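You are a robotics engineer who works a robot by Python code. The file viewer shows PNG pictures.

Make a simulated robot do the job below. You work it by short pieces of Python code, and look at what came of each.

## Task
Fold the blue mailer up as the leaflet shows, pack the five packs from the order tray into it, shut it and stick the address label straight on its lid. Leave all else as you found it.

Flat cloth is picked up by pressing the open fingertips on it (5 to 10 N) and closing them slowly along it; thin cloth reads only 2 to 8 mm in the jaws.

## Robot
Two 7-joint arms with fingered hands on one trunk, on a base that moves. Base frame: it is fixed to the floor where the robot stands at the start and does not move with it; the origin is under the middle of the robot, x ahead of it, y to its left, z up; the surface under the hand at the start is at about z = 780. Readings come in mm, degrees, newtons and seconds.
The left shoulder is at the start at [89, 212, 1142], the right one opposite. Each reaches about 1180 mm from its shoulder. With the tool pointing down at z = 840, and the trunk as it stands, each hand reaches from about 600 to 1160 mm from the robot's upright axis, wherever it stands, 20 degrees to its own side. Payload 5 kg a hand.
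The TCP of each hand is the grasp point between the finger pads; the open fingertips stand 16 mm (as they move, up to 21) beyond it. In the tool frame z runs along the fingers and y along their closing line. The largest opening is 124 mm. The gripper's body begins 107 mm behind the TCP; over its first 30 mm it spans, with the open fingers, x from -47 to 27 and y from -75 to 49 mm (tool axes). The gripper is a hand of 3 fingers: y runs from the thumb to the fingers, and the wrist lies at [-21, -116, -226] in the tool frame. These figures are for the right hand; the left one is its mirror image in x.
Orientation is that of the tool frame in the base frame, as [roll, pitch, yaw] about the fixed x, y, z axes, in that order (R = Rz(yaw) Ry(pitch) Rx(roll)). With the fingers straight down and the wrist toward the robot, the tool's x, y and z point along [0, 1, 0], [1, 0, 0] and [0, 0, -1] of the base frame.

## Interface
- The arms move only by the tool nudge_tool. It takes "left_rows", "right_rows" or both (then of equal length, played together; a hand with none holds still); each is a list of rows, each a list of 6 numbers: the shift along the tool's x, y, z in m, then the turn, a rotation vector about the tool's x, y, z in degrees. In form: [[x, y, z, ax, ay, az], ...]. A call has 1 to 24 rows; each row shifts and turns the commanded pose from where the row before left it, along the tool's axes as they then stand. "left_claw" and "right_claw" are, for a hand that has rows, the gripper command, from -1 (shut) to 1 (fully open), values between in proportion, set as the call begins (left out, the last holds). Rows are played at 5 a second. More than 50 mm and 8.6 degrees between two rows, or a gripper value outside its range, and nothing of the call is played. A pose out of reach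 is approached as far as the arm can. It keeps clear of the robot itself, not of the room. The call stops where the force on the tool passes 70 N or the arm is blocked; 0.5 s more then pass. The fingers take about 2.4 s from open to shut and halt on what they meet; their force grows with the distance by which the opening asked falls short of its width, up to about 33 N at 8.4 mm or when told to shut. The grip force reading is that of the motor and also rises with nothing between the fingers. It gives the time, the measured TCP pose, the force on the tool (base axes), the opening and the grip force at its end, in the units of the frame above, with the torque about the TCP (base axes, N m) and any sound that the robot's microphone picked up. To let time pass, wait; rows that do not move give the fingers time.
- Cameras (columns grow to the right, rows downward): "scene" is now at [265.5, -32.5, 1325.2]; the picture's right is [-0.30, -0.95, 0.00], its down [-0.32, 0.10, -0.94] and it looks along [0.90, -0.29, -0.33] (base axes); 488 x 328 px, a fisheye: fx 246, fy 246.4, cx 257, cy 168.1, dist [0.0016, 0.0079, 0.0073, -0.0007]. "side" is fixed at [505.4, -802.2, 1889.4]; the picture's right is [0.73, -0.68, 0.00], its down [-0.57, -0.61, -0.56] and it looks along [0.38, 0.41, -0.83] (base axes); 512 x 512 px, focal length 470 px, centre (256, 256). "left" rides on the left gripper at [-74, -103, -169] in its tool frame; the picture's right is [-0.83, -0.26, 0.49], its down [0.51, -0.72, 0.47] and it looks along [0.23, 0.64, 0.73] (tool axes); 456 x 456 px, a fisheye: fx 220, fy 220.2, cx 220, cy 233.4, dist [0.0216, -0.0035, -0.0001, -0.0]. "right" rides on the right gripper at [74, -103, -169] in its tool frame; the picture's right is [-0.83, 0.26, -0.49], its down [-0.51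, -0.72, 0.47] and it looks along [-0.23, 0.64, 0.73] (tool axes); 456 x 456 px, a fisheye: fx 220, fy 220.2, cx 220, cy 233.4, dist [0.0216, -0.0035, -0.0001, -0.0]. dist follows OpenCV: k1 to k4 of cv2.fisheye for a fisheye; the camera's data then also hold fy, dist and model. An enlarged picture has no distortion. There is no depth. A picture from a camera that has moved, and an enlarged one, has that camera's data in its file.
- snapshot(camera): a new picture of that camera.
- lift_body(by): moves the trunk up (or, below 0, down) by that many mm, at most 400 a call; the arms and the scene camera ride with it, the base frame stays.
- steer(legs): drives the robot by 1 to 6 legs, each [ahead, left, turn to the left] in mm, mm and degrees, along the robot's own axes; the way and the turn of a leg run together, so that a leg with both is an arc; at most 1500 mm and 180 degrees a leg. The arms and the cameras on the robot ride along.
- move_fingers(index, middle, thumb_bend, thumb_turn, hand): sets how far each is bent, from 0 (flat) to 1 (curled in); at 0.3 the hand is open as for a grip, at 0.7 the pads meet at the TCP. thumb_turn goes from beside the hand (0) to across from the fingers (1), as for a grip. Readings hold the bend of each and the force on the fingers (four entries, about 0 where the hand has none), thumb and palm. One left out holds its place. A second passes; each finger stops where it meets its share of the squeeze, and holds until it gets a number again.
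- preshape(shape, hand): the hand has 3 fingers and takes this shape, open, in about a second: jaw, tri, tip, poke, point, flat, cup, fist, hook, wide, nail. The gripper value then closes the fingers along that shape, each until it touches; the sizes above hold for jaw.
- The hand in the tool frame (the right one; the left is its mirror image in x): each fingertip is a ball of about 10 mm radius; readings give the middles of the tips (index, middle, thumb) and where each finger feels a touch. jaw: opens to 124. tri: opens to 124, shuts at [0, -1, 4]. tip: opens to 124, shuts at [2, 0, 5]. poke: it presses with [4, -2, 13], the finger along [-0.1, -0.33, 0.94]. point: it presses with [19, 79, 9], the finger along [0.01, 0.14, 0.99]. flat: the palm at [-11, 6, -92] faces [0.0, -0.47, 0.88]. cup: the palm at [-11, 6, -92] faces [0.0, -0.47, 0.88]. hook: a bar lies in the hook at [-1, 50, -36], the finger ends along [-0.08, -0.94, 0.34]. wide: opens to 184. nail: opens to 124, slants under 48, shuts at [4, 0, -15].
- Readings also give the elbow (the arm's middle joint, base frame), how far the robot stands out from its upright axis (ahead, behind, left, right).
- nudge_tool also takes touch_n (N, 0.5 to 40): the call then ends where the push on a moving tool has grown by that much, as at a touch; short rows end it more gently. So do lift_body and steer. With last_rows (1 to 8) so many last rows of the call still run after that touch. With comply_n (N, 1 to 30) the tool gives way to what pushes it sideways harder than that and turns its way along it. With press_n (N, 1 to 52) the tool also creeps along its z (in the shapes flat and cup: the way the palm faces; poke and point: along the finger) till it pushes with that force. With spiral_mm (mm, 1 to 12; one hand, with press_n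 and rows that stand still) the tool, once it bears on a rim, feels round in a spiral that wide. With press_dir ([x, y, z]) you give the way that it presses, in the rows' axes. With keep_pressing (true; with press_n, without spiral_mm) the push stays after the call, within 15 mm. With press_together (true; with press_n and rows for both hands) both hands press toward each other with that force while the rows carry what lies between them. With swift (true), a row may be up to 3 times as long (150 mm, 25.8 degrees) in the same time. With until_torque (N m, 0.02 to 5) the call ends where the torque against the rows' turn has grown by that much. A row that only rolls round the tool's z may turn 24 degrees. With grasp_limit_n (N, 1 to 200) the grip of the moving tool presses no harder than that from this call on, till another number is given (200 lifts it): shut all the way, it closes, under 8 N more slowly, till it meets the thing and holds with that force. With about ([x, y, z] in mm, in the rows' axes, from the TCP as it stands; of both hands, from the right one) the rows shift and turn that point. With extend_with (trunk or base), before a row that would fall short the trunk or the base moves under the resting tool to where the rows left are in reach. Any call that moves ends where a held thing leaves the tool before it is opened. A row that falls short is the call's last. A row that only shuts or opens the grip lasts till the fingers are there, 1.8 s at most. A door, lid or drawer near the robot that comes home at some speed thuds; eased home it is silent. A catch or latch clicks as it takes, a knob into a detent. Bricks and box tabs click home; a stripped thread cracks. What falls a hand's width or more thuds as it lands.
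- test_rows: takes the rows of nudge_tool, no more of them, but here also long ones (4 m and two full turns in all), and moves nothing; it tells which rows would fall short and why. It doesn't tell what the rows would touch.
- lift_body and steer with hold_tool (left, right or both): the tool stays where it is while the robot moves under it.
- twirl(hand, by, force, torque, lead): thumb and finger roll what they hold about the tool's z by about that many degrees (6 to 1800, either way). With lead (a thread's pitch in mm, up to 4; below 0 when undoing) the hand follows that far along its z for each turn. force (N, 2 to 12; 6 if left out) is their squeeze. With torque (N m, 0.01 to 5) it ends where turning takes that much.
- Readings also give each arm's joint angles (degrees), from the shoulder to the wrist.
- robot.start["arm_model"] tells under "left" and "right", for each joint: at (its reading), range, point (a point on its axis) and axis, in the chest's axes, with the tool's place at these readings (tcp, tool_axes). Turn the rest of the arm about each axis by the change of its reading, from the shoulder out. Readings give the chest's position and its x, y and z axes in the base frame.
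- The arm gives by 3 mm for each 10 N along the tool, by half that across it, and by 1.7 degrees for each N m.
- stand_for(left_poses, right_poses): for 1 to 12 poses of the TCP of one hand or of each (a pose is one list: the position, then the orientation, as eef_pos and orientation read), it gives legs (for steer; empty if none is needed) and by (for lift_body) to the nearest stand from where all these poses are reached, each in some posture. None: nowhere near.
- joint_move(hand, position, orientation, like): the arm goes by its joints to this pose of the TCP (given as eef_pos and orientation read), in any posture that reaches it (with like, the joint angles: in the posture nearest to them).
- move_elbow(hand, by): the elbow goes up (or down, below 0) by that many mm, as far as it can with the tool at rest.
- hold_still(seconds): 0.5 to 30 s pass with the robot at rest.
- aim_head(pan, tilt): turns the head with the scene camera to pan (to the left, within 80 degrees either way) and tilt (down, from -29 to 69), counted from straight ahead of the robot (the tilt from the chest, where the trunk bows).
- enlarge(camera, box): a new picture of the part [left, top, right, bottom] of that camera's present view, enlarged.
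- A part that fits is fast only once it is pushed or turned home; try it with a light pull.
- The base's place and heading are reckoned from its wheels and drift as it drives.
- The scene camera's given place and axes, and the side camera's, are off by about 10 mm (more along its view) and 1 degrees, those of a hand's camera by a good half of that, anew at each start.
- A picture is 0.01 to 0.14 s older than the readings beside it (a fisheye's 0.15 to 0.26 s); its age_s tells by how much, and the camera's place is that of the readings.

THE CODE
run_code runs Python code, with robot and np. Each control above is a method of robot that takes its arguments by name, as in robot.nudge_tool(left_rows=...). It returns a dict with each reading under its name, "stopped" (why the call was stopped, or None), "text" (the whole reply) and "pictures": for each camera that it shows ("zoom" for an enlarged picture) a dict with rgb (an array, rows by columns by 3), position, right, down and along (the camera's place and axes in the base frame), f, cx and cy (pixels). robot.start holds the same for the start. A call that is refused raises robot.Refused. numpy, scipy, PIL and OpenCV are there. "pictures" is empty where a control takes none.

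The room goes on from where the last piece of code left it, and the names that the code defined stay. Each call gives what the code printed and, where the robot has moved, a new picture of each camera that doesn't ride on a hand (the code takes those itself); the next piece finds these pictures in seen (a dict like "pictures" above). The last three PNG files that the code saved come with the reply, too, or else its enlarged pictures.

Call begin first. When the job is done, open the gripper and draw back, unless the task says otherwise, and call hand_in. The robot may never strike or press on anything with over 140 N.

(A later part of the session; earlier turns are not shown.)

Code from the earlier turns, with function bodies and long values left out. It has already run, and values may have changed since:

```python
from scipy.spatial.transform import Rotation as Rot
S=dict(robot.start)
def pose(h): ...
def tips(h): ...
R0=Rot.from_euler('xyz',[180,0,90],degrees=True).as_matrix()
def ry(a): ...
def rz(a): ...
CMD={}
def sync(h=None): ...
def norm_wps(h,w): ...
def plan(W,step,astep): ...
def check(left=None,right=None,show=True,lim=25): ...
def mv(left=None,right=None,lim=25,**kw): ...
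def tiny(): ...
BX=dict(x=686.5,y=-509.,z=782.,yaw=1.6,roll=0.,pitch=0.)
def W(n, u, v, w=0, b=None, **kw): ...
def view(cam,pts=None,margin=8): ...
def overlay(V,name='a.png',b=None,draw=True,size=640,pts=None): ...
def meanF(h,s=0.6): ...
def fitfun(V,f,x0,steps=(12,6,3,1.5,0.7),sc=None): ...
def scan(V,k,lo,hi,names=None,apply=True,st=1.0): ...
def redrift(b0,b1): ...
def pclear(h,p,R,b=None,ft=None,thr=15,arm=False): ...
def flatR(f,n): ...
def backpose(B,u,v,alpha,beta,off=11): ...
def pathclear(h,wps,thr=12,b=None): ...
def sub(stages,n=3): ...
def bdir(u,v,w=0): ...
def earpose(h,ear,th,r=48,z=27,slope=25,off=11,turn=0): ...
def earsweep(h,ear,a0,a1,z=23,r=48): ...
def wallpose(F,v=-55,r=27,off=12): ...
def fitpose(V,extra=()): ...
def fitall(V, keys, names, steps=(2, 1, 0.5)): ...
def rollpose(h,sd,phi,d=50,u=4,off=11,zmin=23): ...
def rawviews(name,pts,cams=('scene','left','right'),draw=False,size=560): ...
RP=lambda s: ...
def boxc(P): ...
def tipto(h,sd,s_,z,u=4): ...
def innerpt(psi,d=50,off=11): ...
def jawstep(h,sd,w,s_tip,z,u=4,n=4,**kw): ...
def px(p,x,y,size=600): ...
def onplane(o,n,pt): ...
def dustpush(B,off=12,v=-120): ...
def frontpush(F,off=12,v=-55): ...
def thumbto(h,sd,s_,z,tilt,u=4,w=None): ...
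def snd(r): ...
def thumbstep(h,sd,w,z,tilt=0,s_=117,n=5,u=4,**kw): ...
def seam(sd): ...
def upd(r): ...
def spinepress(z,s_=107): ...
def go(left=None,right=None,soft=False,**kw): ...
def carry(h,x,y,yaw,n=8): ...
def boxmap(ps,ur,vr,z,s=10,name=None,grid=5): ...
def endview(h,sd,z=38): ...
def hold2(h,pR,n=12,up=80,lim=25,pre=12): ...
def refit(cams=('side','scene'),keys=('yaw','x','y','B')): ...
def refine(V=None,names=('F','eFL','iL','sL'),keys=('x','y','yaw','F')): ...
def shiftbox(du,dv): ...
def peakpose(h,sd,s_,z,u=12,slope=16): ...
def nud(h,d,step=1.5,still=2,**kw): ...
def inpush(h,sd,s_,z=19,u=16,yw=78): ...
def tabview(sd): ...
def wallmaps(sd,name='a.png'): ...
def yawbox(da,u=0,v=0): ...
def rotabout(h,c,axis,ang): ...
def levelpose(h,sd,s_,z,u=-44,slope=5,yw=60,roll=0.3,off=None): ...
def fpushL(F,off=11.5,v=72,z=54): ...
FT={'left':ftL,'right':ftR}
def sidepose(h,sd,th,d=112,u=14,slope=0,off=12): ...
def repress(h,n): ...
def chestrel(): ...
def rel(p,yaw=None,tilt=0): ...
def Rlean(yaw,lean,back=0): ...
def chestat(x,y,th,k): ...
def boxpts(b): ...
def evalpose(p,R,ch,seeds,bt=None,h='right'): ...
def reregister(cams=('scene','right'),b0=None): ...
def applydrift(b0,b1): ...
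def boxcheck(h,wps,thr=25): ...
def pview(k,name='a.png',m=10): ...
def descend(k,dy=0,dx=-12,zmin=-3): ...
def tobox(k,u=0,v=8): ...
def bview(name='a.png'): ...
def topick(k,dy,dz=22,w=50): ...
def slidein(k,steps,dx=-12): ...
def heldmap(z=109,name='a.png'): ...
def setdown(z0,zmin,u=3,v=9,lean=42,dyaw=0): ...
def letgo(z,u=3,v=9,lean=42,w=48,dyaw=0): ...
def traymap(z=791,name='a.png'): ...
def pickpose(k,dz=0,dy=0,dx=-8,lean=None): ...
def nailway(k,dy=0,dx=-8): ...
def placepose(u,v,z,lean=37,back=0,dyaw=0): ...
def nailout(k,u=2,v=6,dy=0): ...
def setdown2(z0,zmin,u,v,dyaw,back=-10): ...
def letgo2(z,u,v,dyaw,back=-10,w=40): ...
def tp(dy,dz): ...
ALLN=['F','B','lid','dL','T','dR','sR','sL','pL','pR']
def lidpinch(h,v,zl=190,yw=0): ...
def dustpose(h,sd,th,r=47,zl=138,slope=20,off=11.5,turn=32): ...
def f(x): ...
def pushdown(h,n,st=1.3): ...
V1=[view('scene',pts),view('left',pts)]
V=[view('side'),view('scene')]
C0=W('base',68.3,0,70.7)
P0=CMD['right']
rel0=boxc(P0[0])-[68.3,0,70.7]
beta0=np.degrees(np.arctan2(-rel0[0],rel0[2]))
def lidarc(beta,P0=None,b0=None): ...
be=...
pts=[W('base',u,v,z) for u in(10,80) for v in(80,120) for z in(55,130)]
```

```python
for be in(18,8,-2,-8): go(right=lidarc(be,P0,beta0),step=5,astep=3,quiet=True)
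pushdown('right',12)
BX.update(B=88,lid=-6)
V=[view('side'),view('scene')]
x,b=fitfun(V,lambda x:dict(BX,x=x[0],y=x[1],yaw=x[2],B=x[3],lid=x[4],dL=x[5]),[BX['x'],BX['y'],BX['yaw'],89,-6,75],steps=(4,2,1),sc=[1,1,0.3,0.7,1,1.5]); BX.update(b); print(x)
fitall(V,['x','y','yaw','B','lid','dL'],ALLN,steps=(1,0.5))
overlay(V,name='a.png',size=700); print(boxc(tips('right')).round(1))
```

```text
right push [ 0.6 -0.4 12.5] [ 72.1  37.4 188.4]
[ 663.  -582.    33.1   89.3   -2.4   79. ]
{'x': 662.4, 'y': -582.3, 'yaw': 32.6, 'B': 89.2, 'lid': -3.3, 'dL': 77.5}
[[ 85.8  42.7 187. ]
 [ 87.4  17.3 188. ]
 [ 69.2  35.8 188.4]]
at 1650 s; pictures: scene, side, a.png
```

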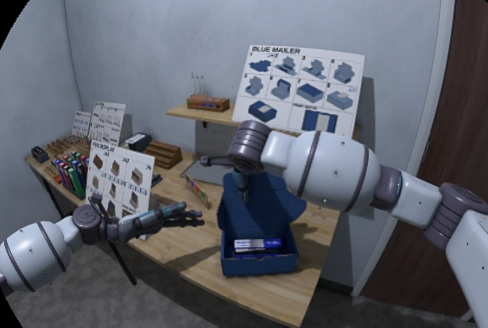

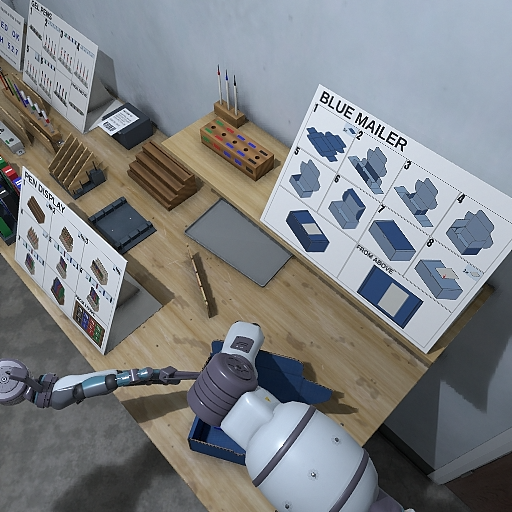

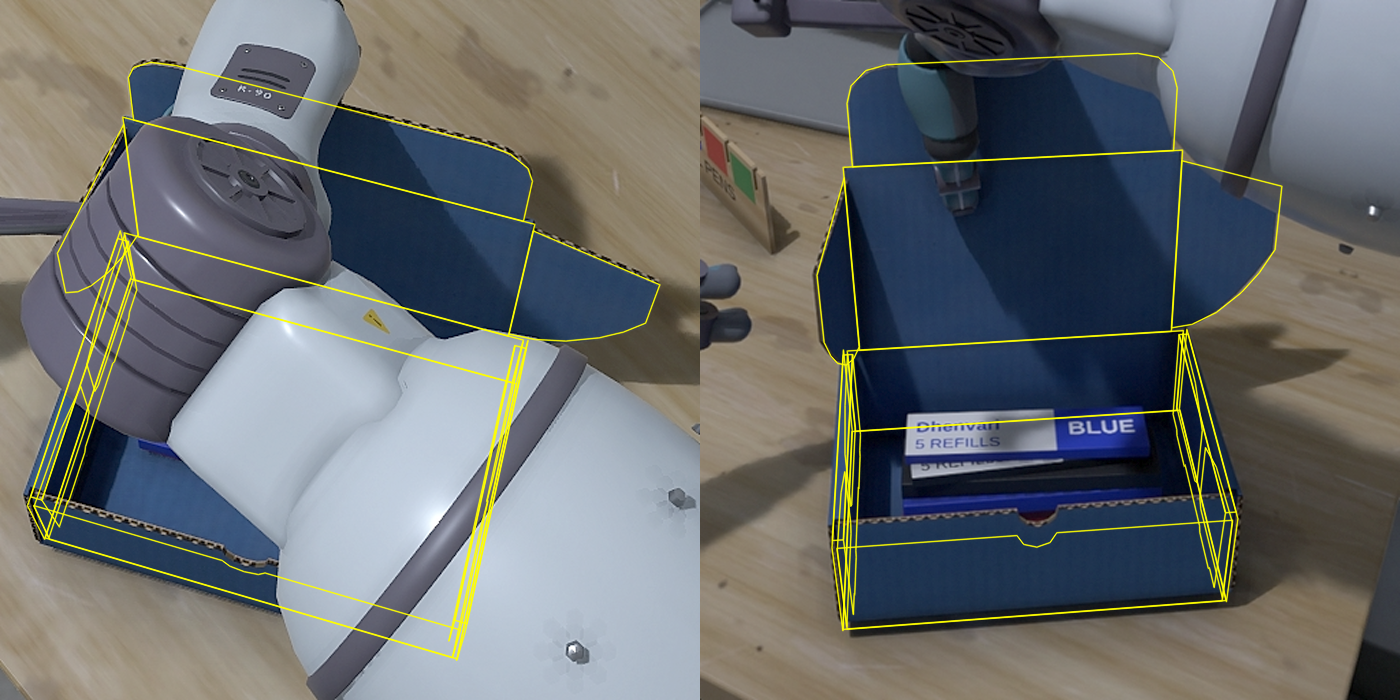

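```python
go(right=(CMD['right'][0]+[0,0,7.0],None),step=1.5,still=3,quiet=True); print(np.array(S['right_mean force'])@rz(BX['yaw']))
V=[view('side'),view('scene')]
x,b=fitfun(V,lambda x:dict(BX,x=x[0],y=x[1],yaw=x[2],B=x[3],lid=x[4],pitch=x[5]),[BX['x'],BX['y'],BX['yaw'],89,-3,0],steps=(4,2,1),sc=[1,1,0.3,0.7,1,0.4]); print(x)
overlay(V,name='a.png',size=700,b=b); print(boxc(tips('right')).round(1))
```

```text
[-0.4  0.7  2.2]
[ 661.5 -582.7   32.3   89.    -2.4    0.1]
[[ 87.2  40.9 188.8]
 [ 87.4  15.5 190.5]
 [ 70.6  34.1 190.4]]
at 1652 s; pictures: scene, side, a.png
```

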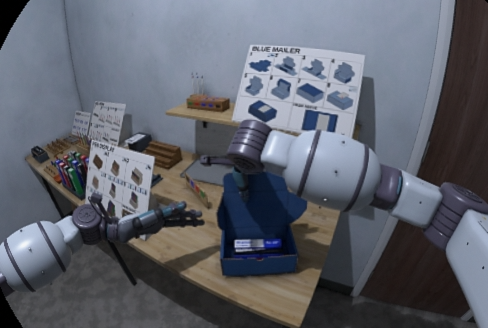

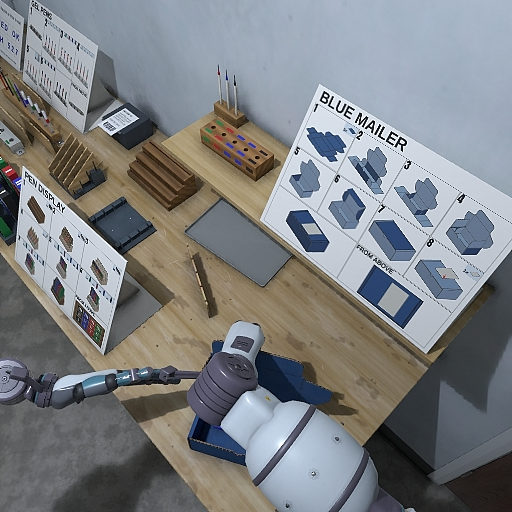

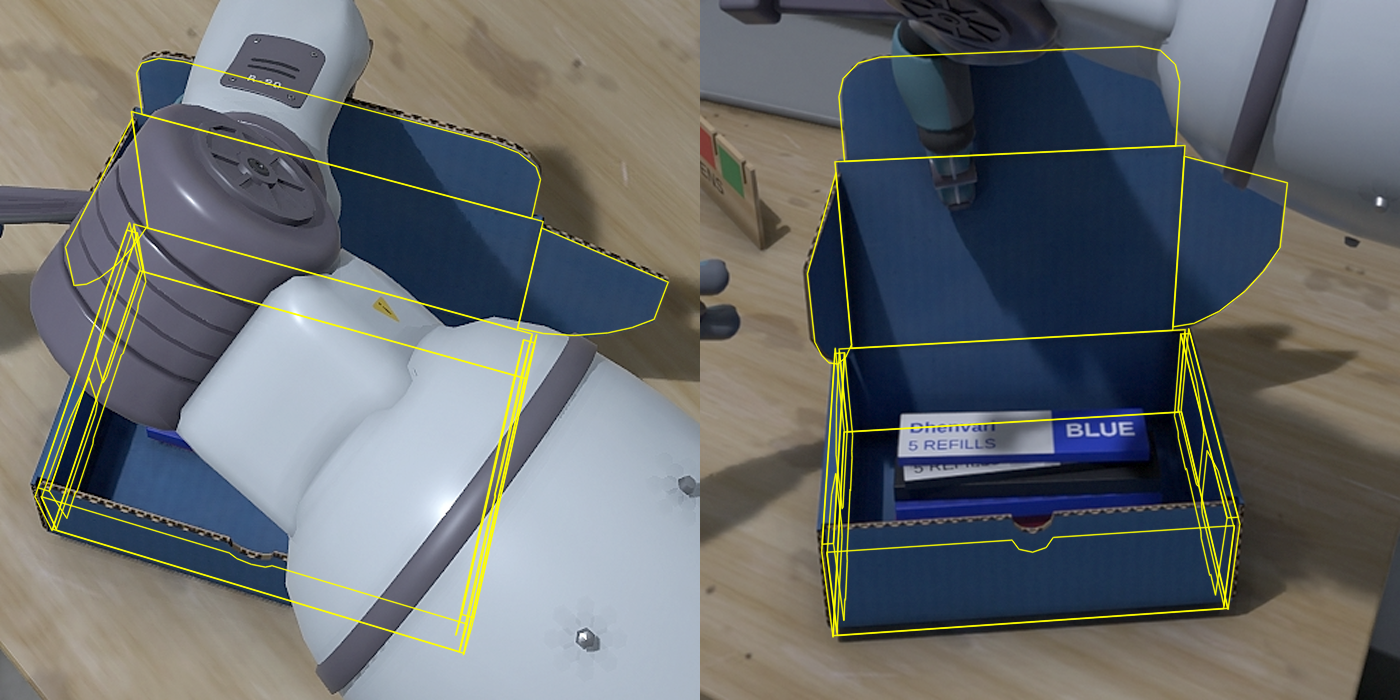

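```python
pts=[W('base',u,v,z) for u in(-75,75) for v in(107,-107) for z in(0,80)]
pl=CMD['left']
mv(left=(pl[0]+bdir(-60,40,-20),rz(BX['yaw']-70)@ry(-25)@R0),quiet=True)
Z=[view(c,pts,margin=6) for c in('left','scene','right')]
overlay(Z,size=580,draw=False); overlay(Z,size=580,name='b.png'); print(BX)
```

```text
{'x': np.float64(662.3572598377918), 'y': np.float64(-582.3228481042578), 'z': 782.0, 'yaw': np.float64(32.63155469794327), 'roll': 0.0, 'pitch': 0.0, 'F': np.float64(90.52701176167707), 'B': np.float64(89.21797918443275), 'lid': np.float64(-3.3143630006275413), 'T': 0.0, 'dL': np.float64(77.5067218516136), 'eBL': 90, 'eFL': 90, 'sL': 90, 'pL': 90, 'iL': 90, 'dR': 0.0, 'eBR': 90.0, 'eFR': 90.0, 'sR': 90, 'pR': 90, 'iR': 90}
at 1656 s; pictures: scene, side, a.png, b.png
```

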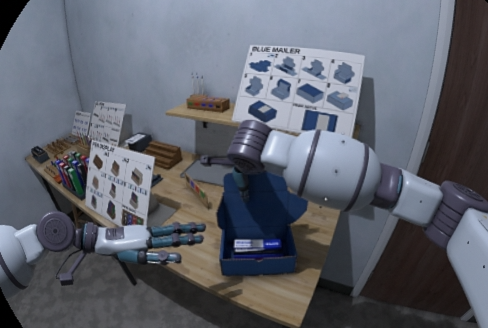

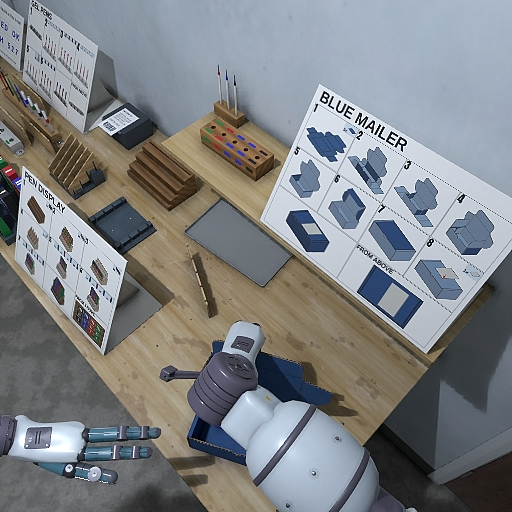

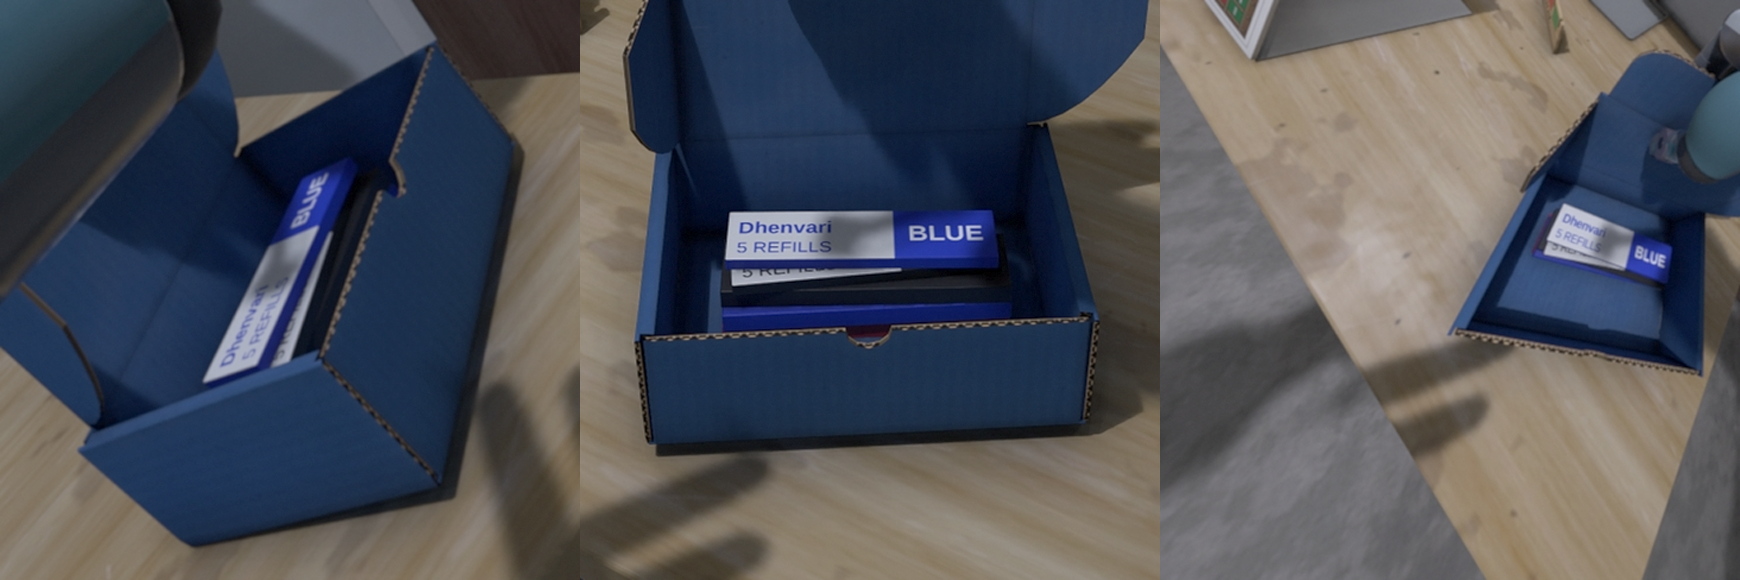

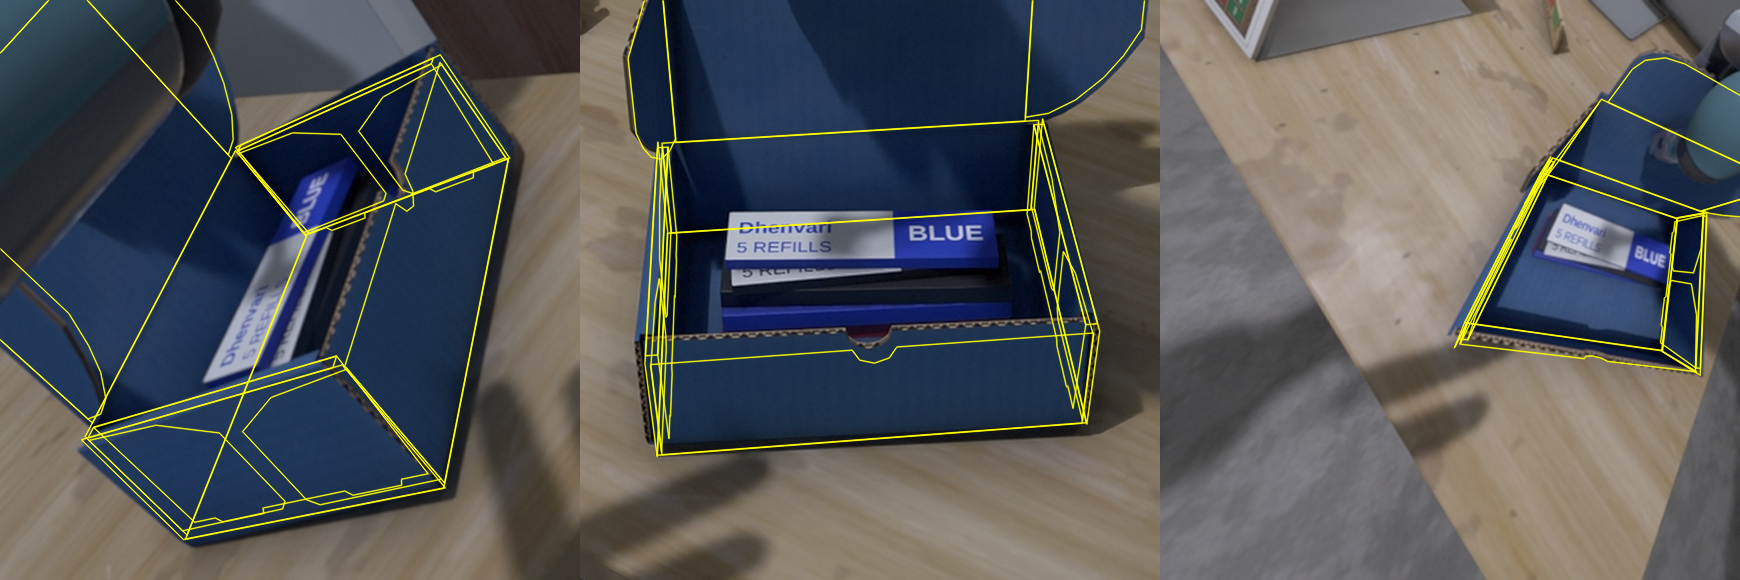

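```python
go(right=(CMD['right'][0]+bdir(-16,0,2),None),step=2,still=3,quiet=True); print(np.array(S['right_mean force'])@rz(BX['yaw']))
V=[view('side'),view('scene'),view('left',pts)]
x,b=fitfun(V,lambda x:dict(BX,x=x[0],y=x[1],yaw=x[2],B=x[3],lid=x[4],pitch=x[5]),[BX['x']-4,BX['y'],BX['yaw'],90,2,0],steps=(4,2,1),sc=[1,1,0.3,0.7,1,0.4]); print(x)
BX.update(b); BX['pitch']=0
fitall(V,['x','y','yaw','B','lid','dL','F'],ALLN,steps=(1,0.5))
overlay(V,name='a.png',size=580); print(boxc(tips('right')).round(1))
```

```text
[ 0.3  0.2 -0.1]
[ 656.1 -584.2   31.5   88.7    3.1   -0.1]
{'x': 656.4, 'y': -585.1, 'yaw': 31.6, 'B': 88.4, 'lid': 3.2, 'dL': 77.8, 'F': 90.7}
[[ 76.9  40.9 190.2]
 [ 78.6  18.2 191.7]
 [ 60.4  33.8 191.7]]
at 1659 s; pictures: scene, side, a.png
```

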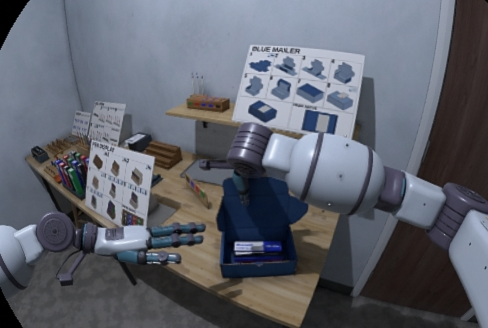

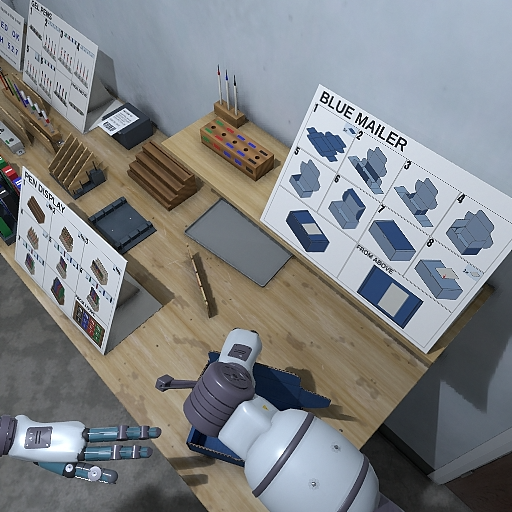

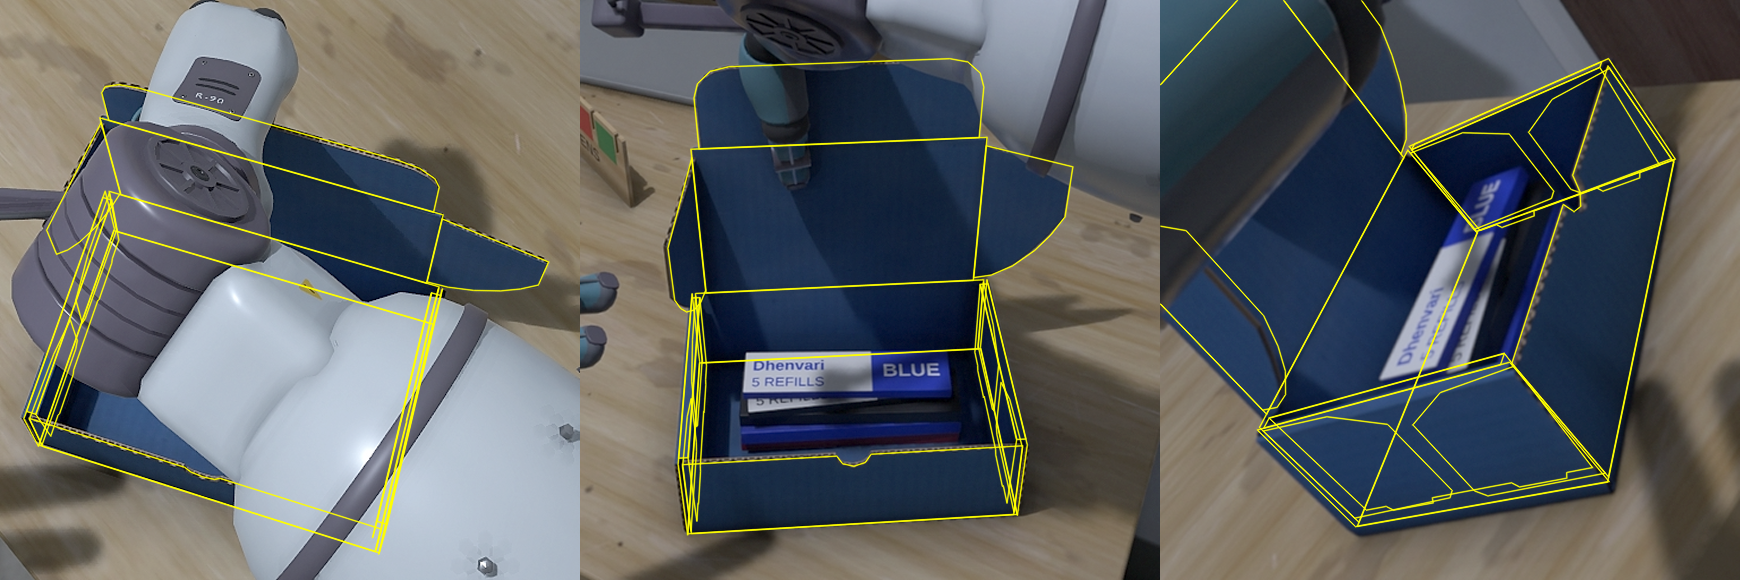

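```python
import inspect
V=[view('side'),view('scene')]
overlay(V,'a.png',size=760)
overlay(V,'b.png',size=760,draw=False)
print(pose('left'),pose('right'))
```

```text
(array([ 406.8, -467. ,  951.9]), array([[ 0.6,  0.7,  0.3],
       [ 0.8, -0.6, -0.3],
       [ 0. ,  0.4, -0.9]])) (array([ 700.5, -519.4,  977.2]), array([[-0.5,  0.9,  0. ],
       [ 0.9,  0.5,  0. ],
       [ 0. ,  0. , -1. ]]))
at 1659 s; pictures: a.png, b.png
```

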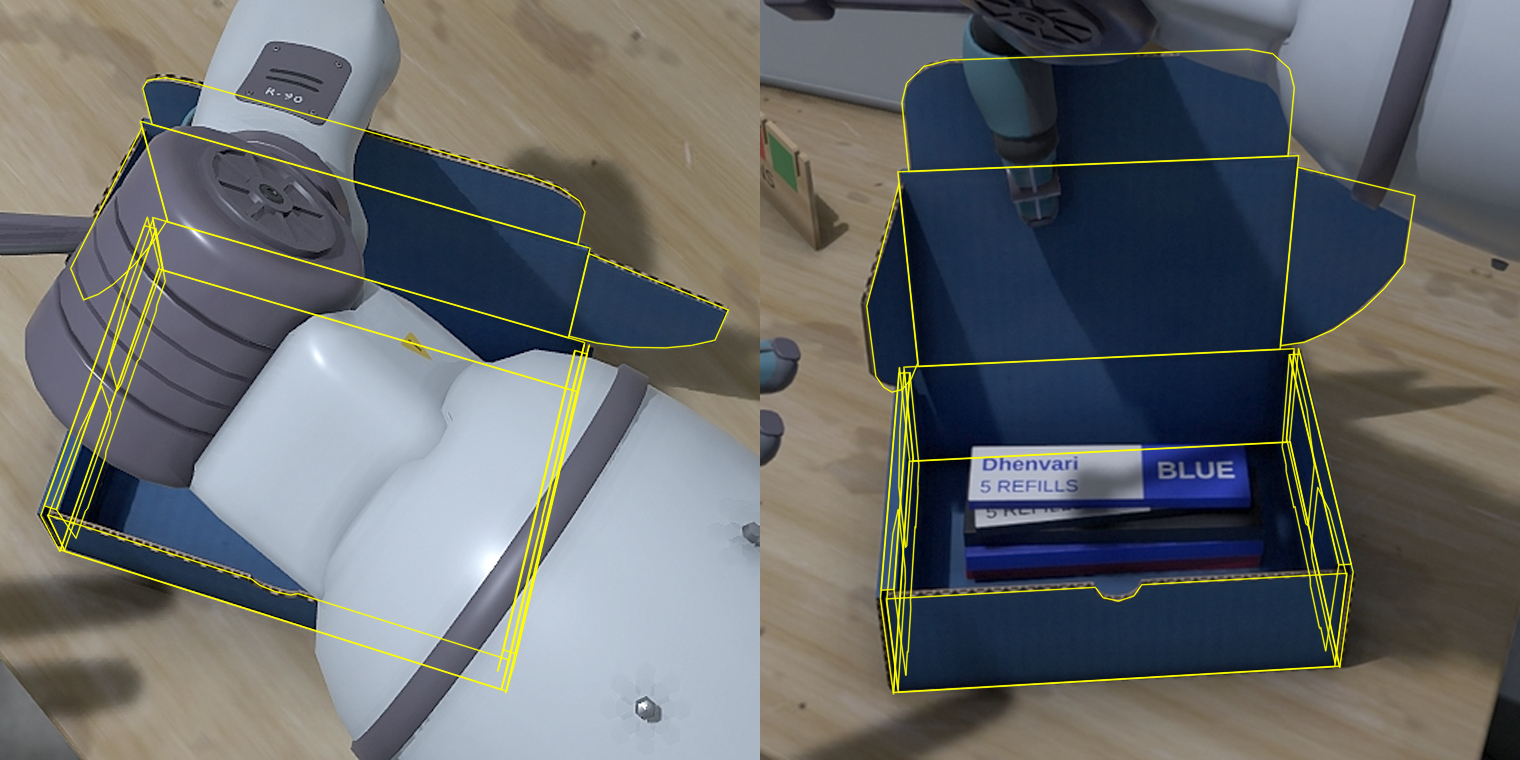

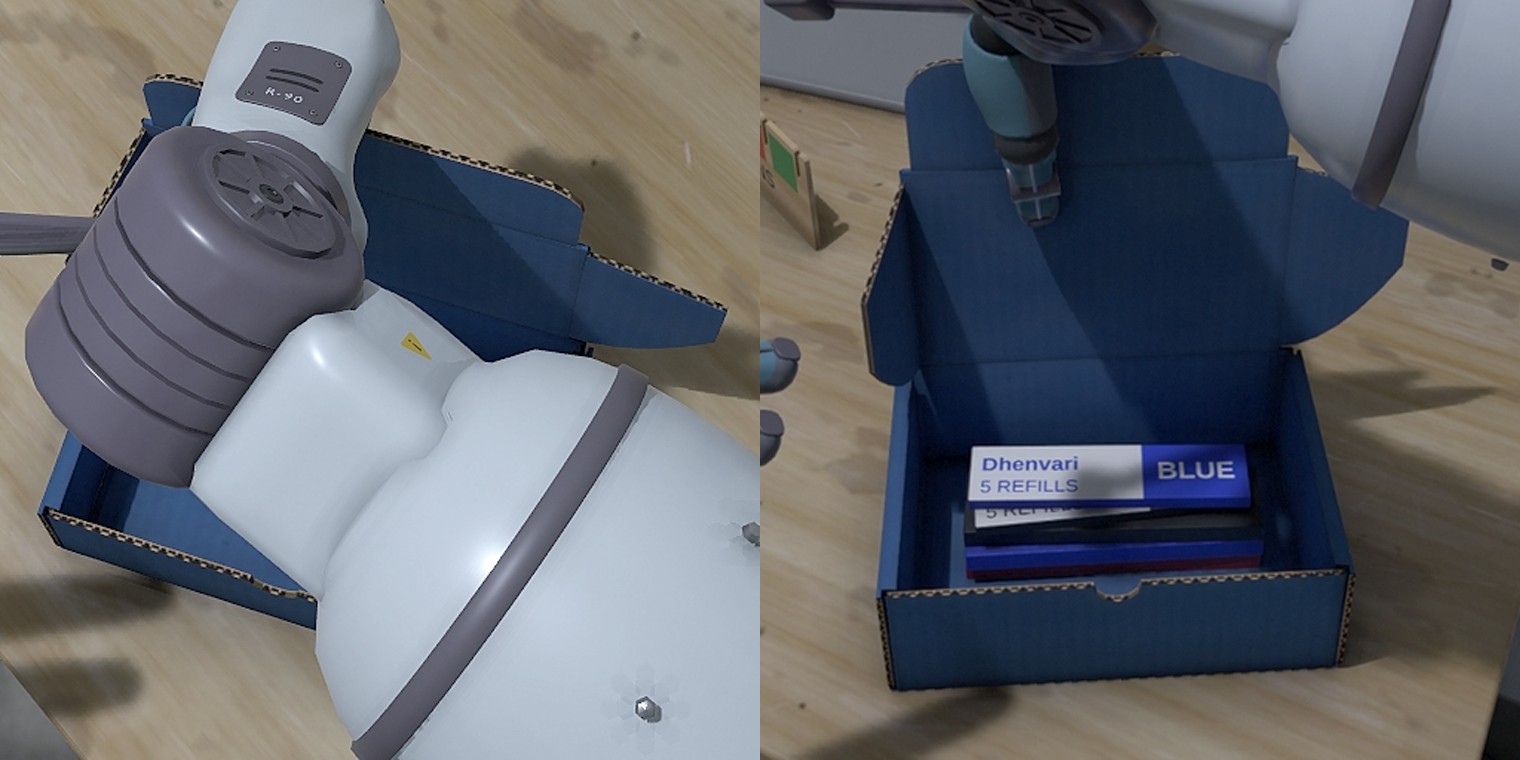

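```python
print(boxc(tips('left')).round(0), boxc(tips('right')).round(0), S['left_joint angles'],S['right_joint angles'])
for th in (40,55,70,90,105,120,124):
    p,R=dustpose('left','L',th)
    print(th, boxc(p+R@FT['left'][1]).round(0), boxc(p+R@FT['left'][0]).round(0), pclear('left',p,R,b=dict(BX,dL=max(th+4,78)),ft=FT['left']))
print(R.round(2))
p,R=dustpose('left','L',55)
wl=[(p+bdir(0,40,10),R),(p,R)]+[dustpose('left','L',th) for th in range(60,123,5)]
check(left=wl)
for pp,RR in plan({'left':norm_wps('left',wl[:2])},15,5)['left']:
    print(boxc(pp+RR@FT['left'][1]).round(0),pclear('left',pp,RR,ft=FT['left']))
```

```text
[[-132.  137.  247.]
 [ -97.  134.  248.]
 [-185.  177.  251.]] [[ 77.  41. 190.]
 [ 79.  18. 192.]
 [ 60.  34. 192.]] [57.4, 75.4, -44.9, 123.2, 113.5, -34.1, -48.0] [99.4, 28.6, -76.1, 101.5, 39.8, -85.5, 71.5]
40 [ 47. 140. 137.] [ 47. 142. 171.] {}
55 [ 37. 133. 137.] [ 36. 135. 171.] {}
70 [ 28. 124. 137.] [ 28. 126. 171.] {'dL:index': 9, 'dL:middle': 7}
90 [ 21. 108. 137.] [ 21. 110. 170.] {'dL:index': 6, 'dL:middle': 4}
105 [ 20.  96. 137.] [ 20.  98. 170.] {'dL:index': 5, 'dL:middle': 4}
120 [ 22.  83. 137.] [ 22.  85. 170.] {'dL:index': 5, 'dL:middle': 4}
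124 [ 23.  80. 137.] [ 23.  82. 170.] {'dL:index': 5, 'dL:middle': 4}
[[-0.3  0.9  0. ]
 [ 0.1  0.1 -1. ]
 [-0.9 -0.3 -0.2]]
check: every row is in reach {('both', 'hands'): (45, 'index', 'thumb')} {'left': (array([ 67.,  56., -55., 104., 130., -45.,  24.]), 0, array([ -46., -276., 1050.]))}
[-89. 139. 246.] {}
[-77. 141. 245.] {}
[-66. 144. 243.] {}
[-55. 146. 240.] {}
[-44. 148. 237.] {}
[-34. 151. 233.] {}
[-25. 153. 228.] {}
[-16. 156. 223.] {}
[ -7. 158. 217.] {}
[  0. 160. 211.] {}
[  7. 162. 205.] {}
[ 14. 165. 198.] {}
[ 19. 166. 191.] {}
[ 24. 168. 184.] {}
[ 28. 170. 176.] {}
[ 31. 171. 169.] {}
[ 34. 172. 162.] {}
[ 36. 173. 154.] {}
[ 37. 173. 147.] {}
[ 37. 160. 144.] {}
[ 37. 146. 140.] {}
[ 37. 133. 137.] {}
at 1659 s; pictures: scene, side
```

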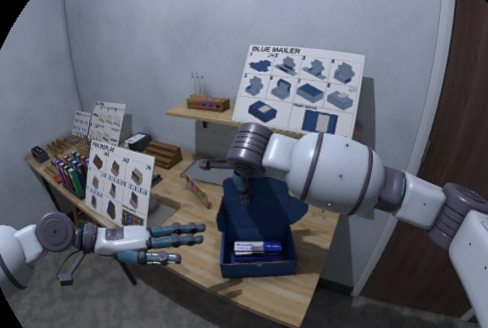

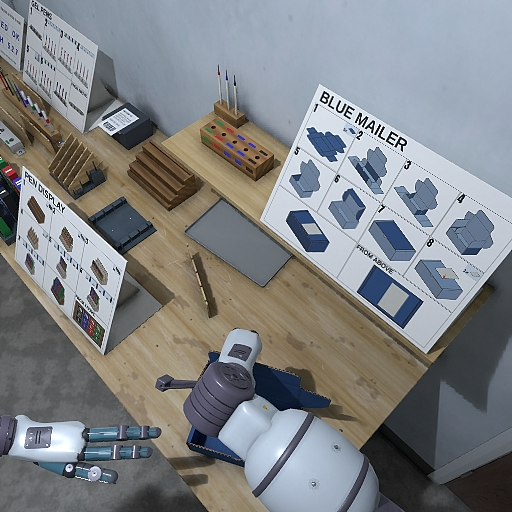

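```python
sync()
go(right=(CMD['right'][0]+bdir(10,0,0),None),step=3,quiet=True)
pushdown('right',12)
p,R=dustpose('left','L',55)
go(left=[(p+bdir(0,40,10),R),(p,R)],step=15,astep=5,quiet=True)
print(S['left_contact_force'],S['right_contact_force'])
V=[view('side'),view('scene')]
overlay(V,'a.png',size=760)
```

```text
right push [-0.1 -0.9 13.6] [ 70.3  35.9 189.9]
[-0.4, 0.0, 0.1] [-0.2, -0.7, 13.9]
at 1670 s; pictures: scene, side, a.png
```

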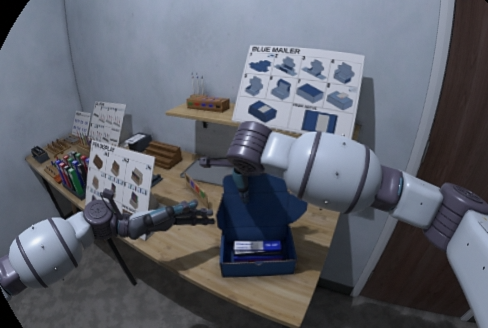

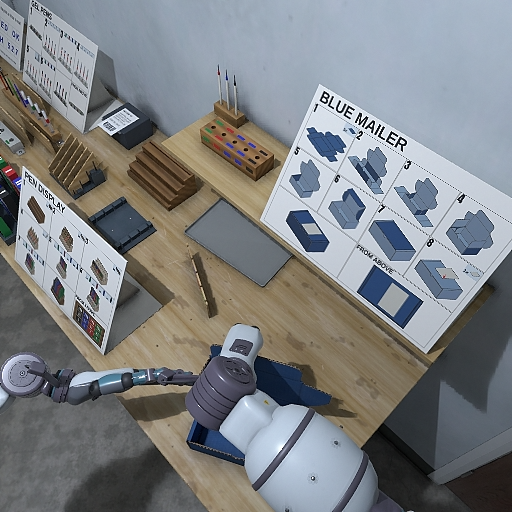

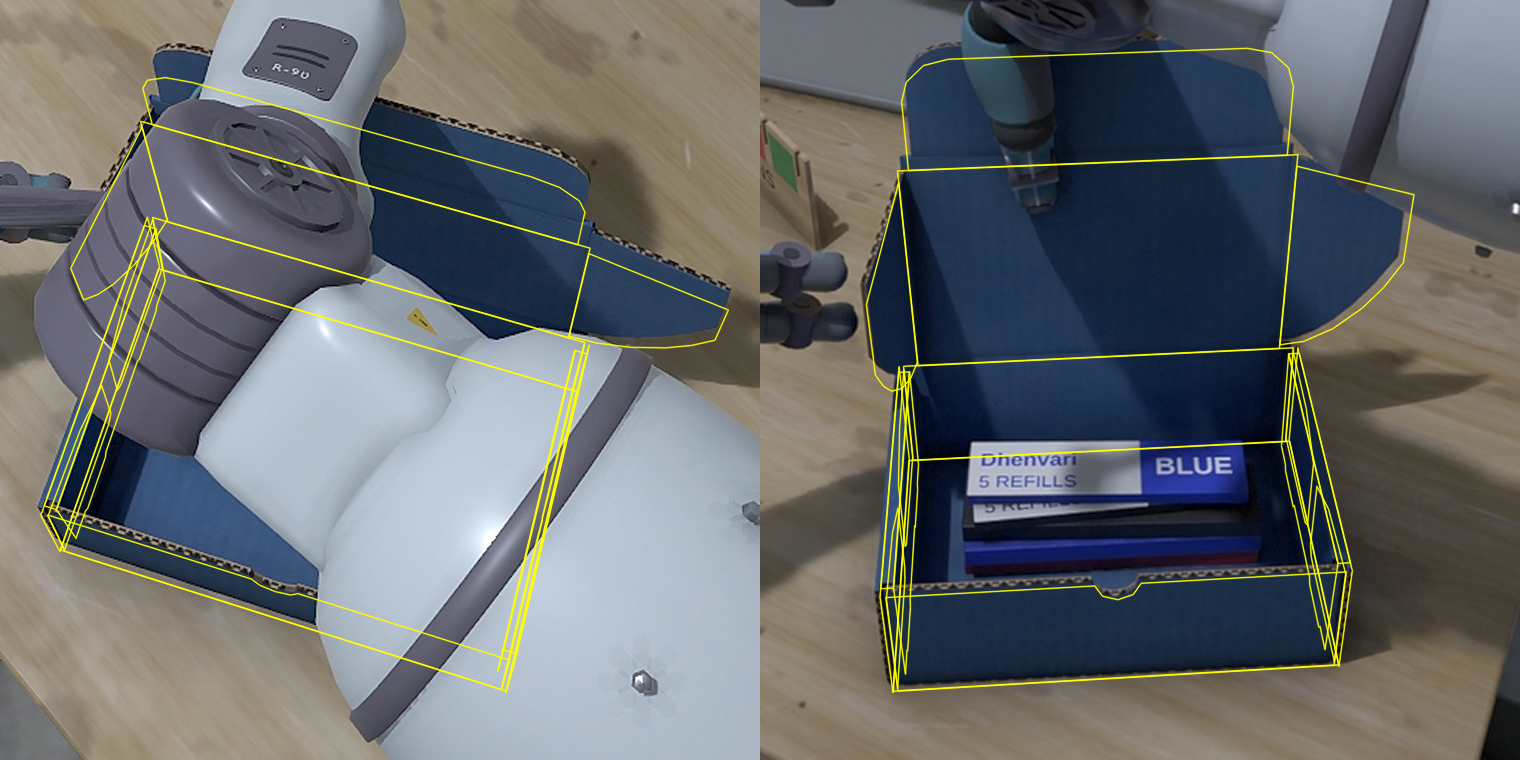

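```python
go(right=(CMD['right'][0]+bdir(-3,0,0),None),step=3,still=2,quiet=True); print(np.array(S['right_mean force'])@rz(BX['yaw']))
BX['lid']=-0.5
go(left=[dustpose('left','L',th) for th in range(60,106,5)],step=6,still=2,quiet=True)
print(np.array(S['left_mean force'])@rz(BX['yaw']),np.array(S['right_mean force'])@rz(BX['yaw']))
BX['dL']=108
V=[view('side'),view('scene')]
overlay(V,'a.png',size=760)
```

```text
[ 0.8 -1.4 13.5]
[0.1 1.2 0.2] [-0.2 -1.4 13.7]
at 1673 s; pictures: scene, side, a.png
```

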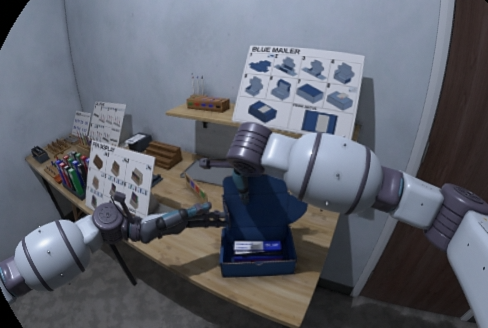

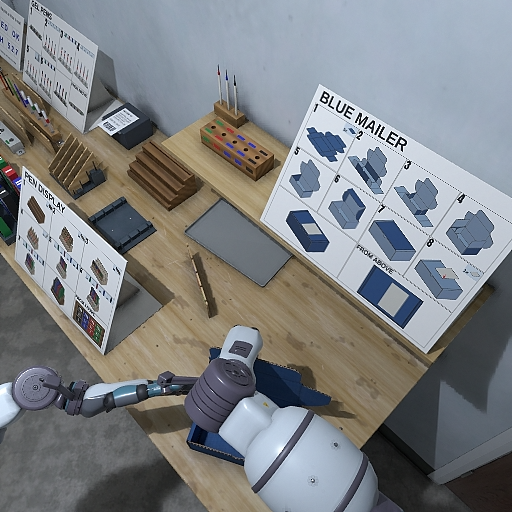

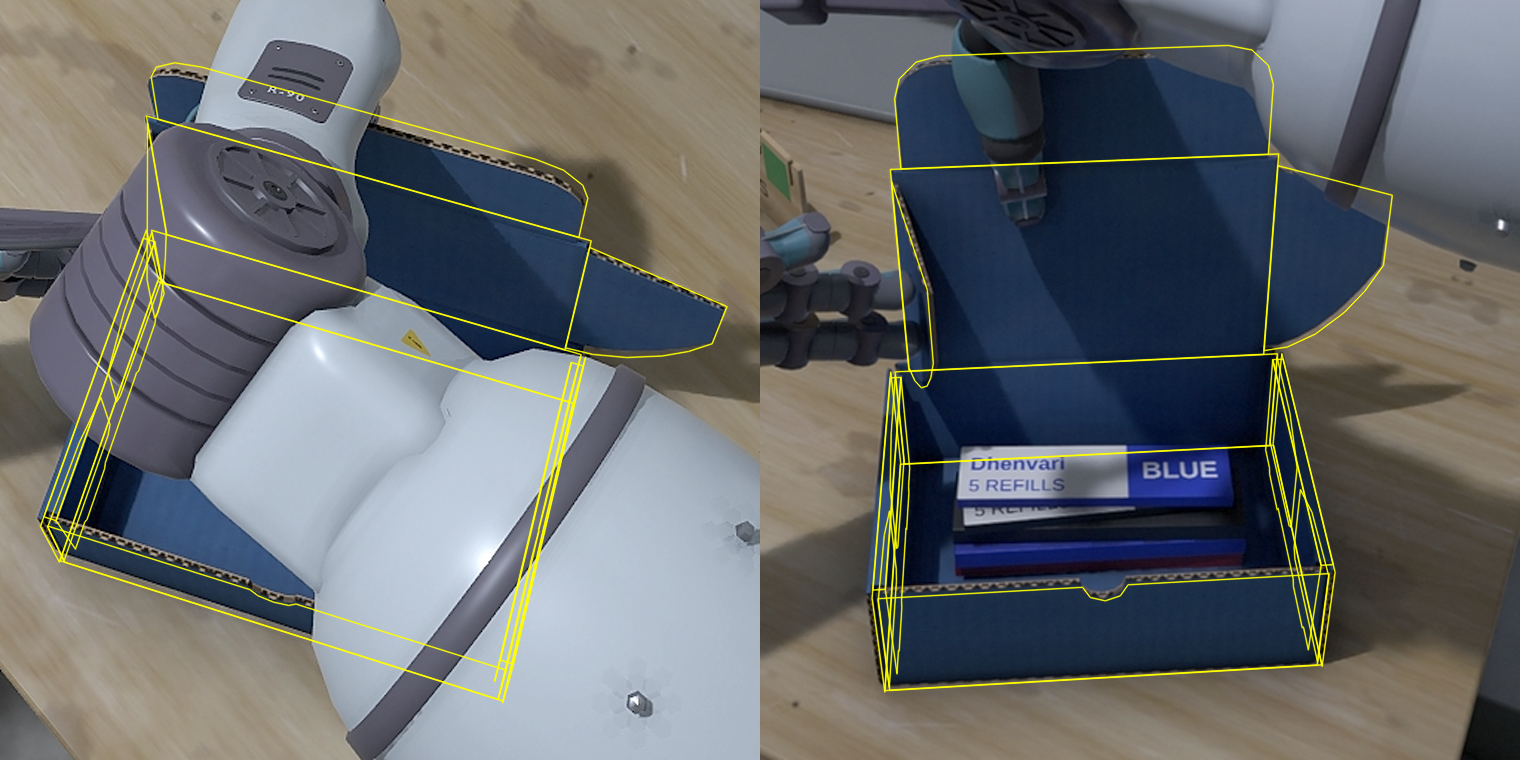

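```python
go(left=[dustpose('left','L',th) for th in (110,115,121)],step=6,still=3,quiet=True)
print(np.array(S['left_mean force'])@rz(BX['yaw']),np.array(S['right_mean force'])@rz(BX['yaw']))
BX['dL']=124
V1=[view('scene')]; scan(V1,'dL',105,140)
go(left=[dustpose('left','L',th) for th in (110,100,90,80,70,60)],step=8,still=3,quiet=True)
BX['dL']=88
V=[view('scene'),view('left')]; scan(V[:1],'dL',70,110)
overlay(V,'a.png',size=760)
```

```text
[-0.6  1.6  0.1] [ 0.4 -1.  13.4]
dL 123.0 per view [123.] [1.7]
dL 87.0 per view [87.] [1.6]
at 1678 s; pictures: scene, side, a.png
```

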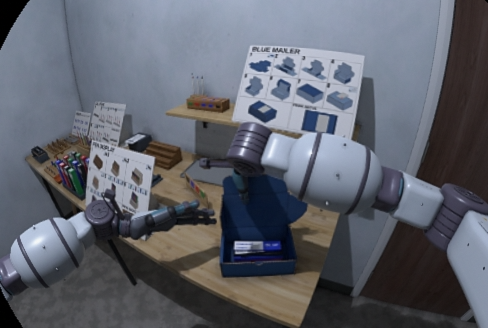

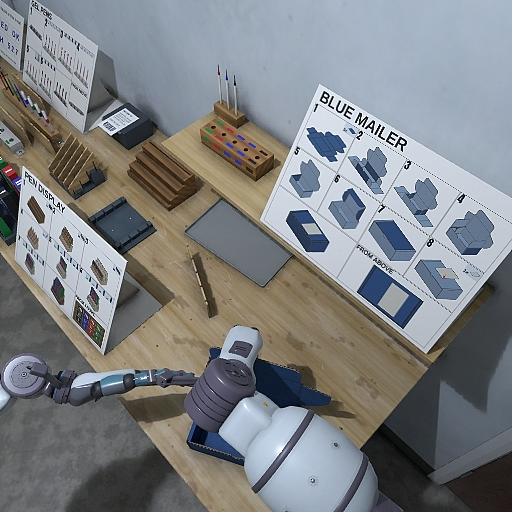

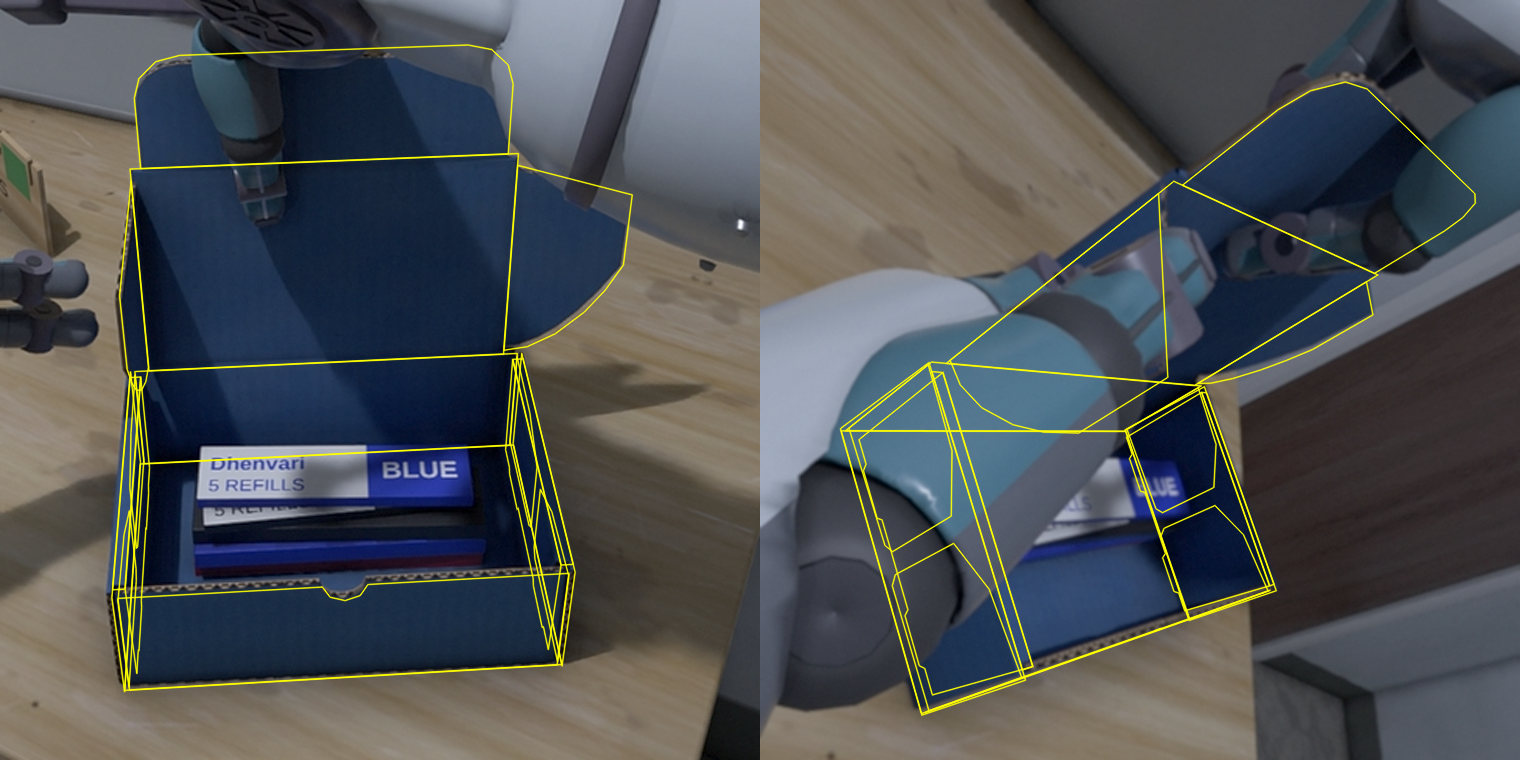

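```python
go(right=(CMD['right'][0]+bdir(-6,0,2),None),step=3,still=2,quiet=True)
for i in range(8):
    F=np.array(S['right_mean force'])@rz(BX['yaw'])
    if F[2]<2.5: break
    go(right=(CMD['right'][0]+[0,0,0.8],None),step=3,still=2,quiet=True)
print(F)
BX['lid']=3
V=refit(keys=('yaw','x','y','B','lid'))
C0=W('base',68.3,0,70.7)+bdir(70.7*np.cos(np.radians(BX['B'])),0,0); P0=CMD['right']; beta0=BX['B']+BX['lid']-90
print(boxc(C0),boxc(P0[0]),beta0)
for be in (10,16,22,27,32):
    go(right=lidarc(be,P0,beta0),step=5,astep=3,still=2,quiet=True)
    F=np.array(S['right_mean force'])@rz(BX['yaw']); print(be,F.round(1))
    if np.linalg.norm(F)>6: break
BX['lid']=be+90-BX['B']
V=[view('side'),view('scene')]
overlay(V,'a.png',size=760,draw=False)
```

```text
[0.4 0.7 0.6]
{'yaw': 32.0, 'x': 659.4, 'y': -583.0, 'B': 90.2, 'lid': 2.9}
[68.   0.  70.7] [ 69.5  32.1 195. ] 3.1349563999747403
10 [ 0.3 -0.  -0.1]
16 [ 0.  -0.3  2.7]
22 [-0.4 -1.1  3.6]
27 [-0.8 -0.8  5.1]
32 [-0.7 -0.2  5.5]
at 1689 s; pictures: scene, side, a.png
```

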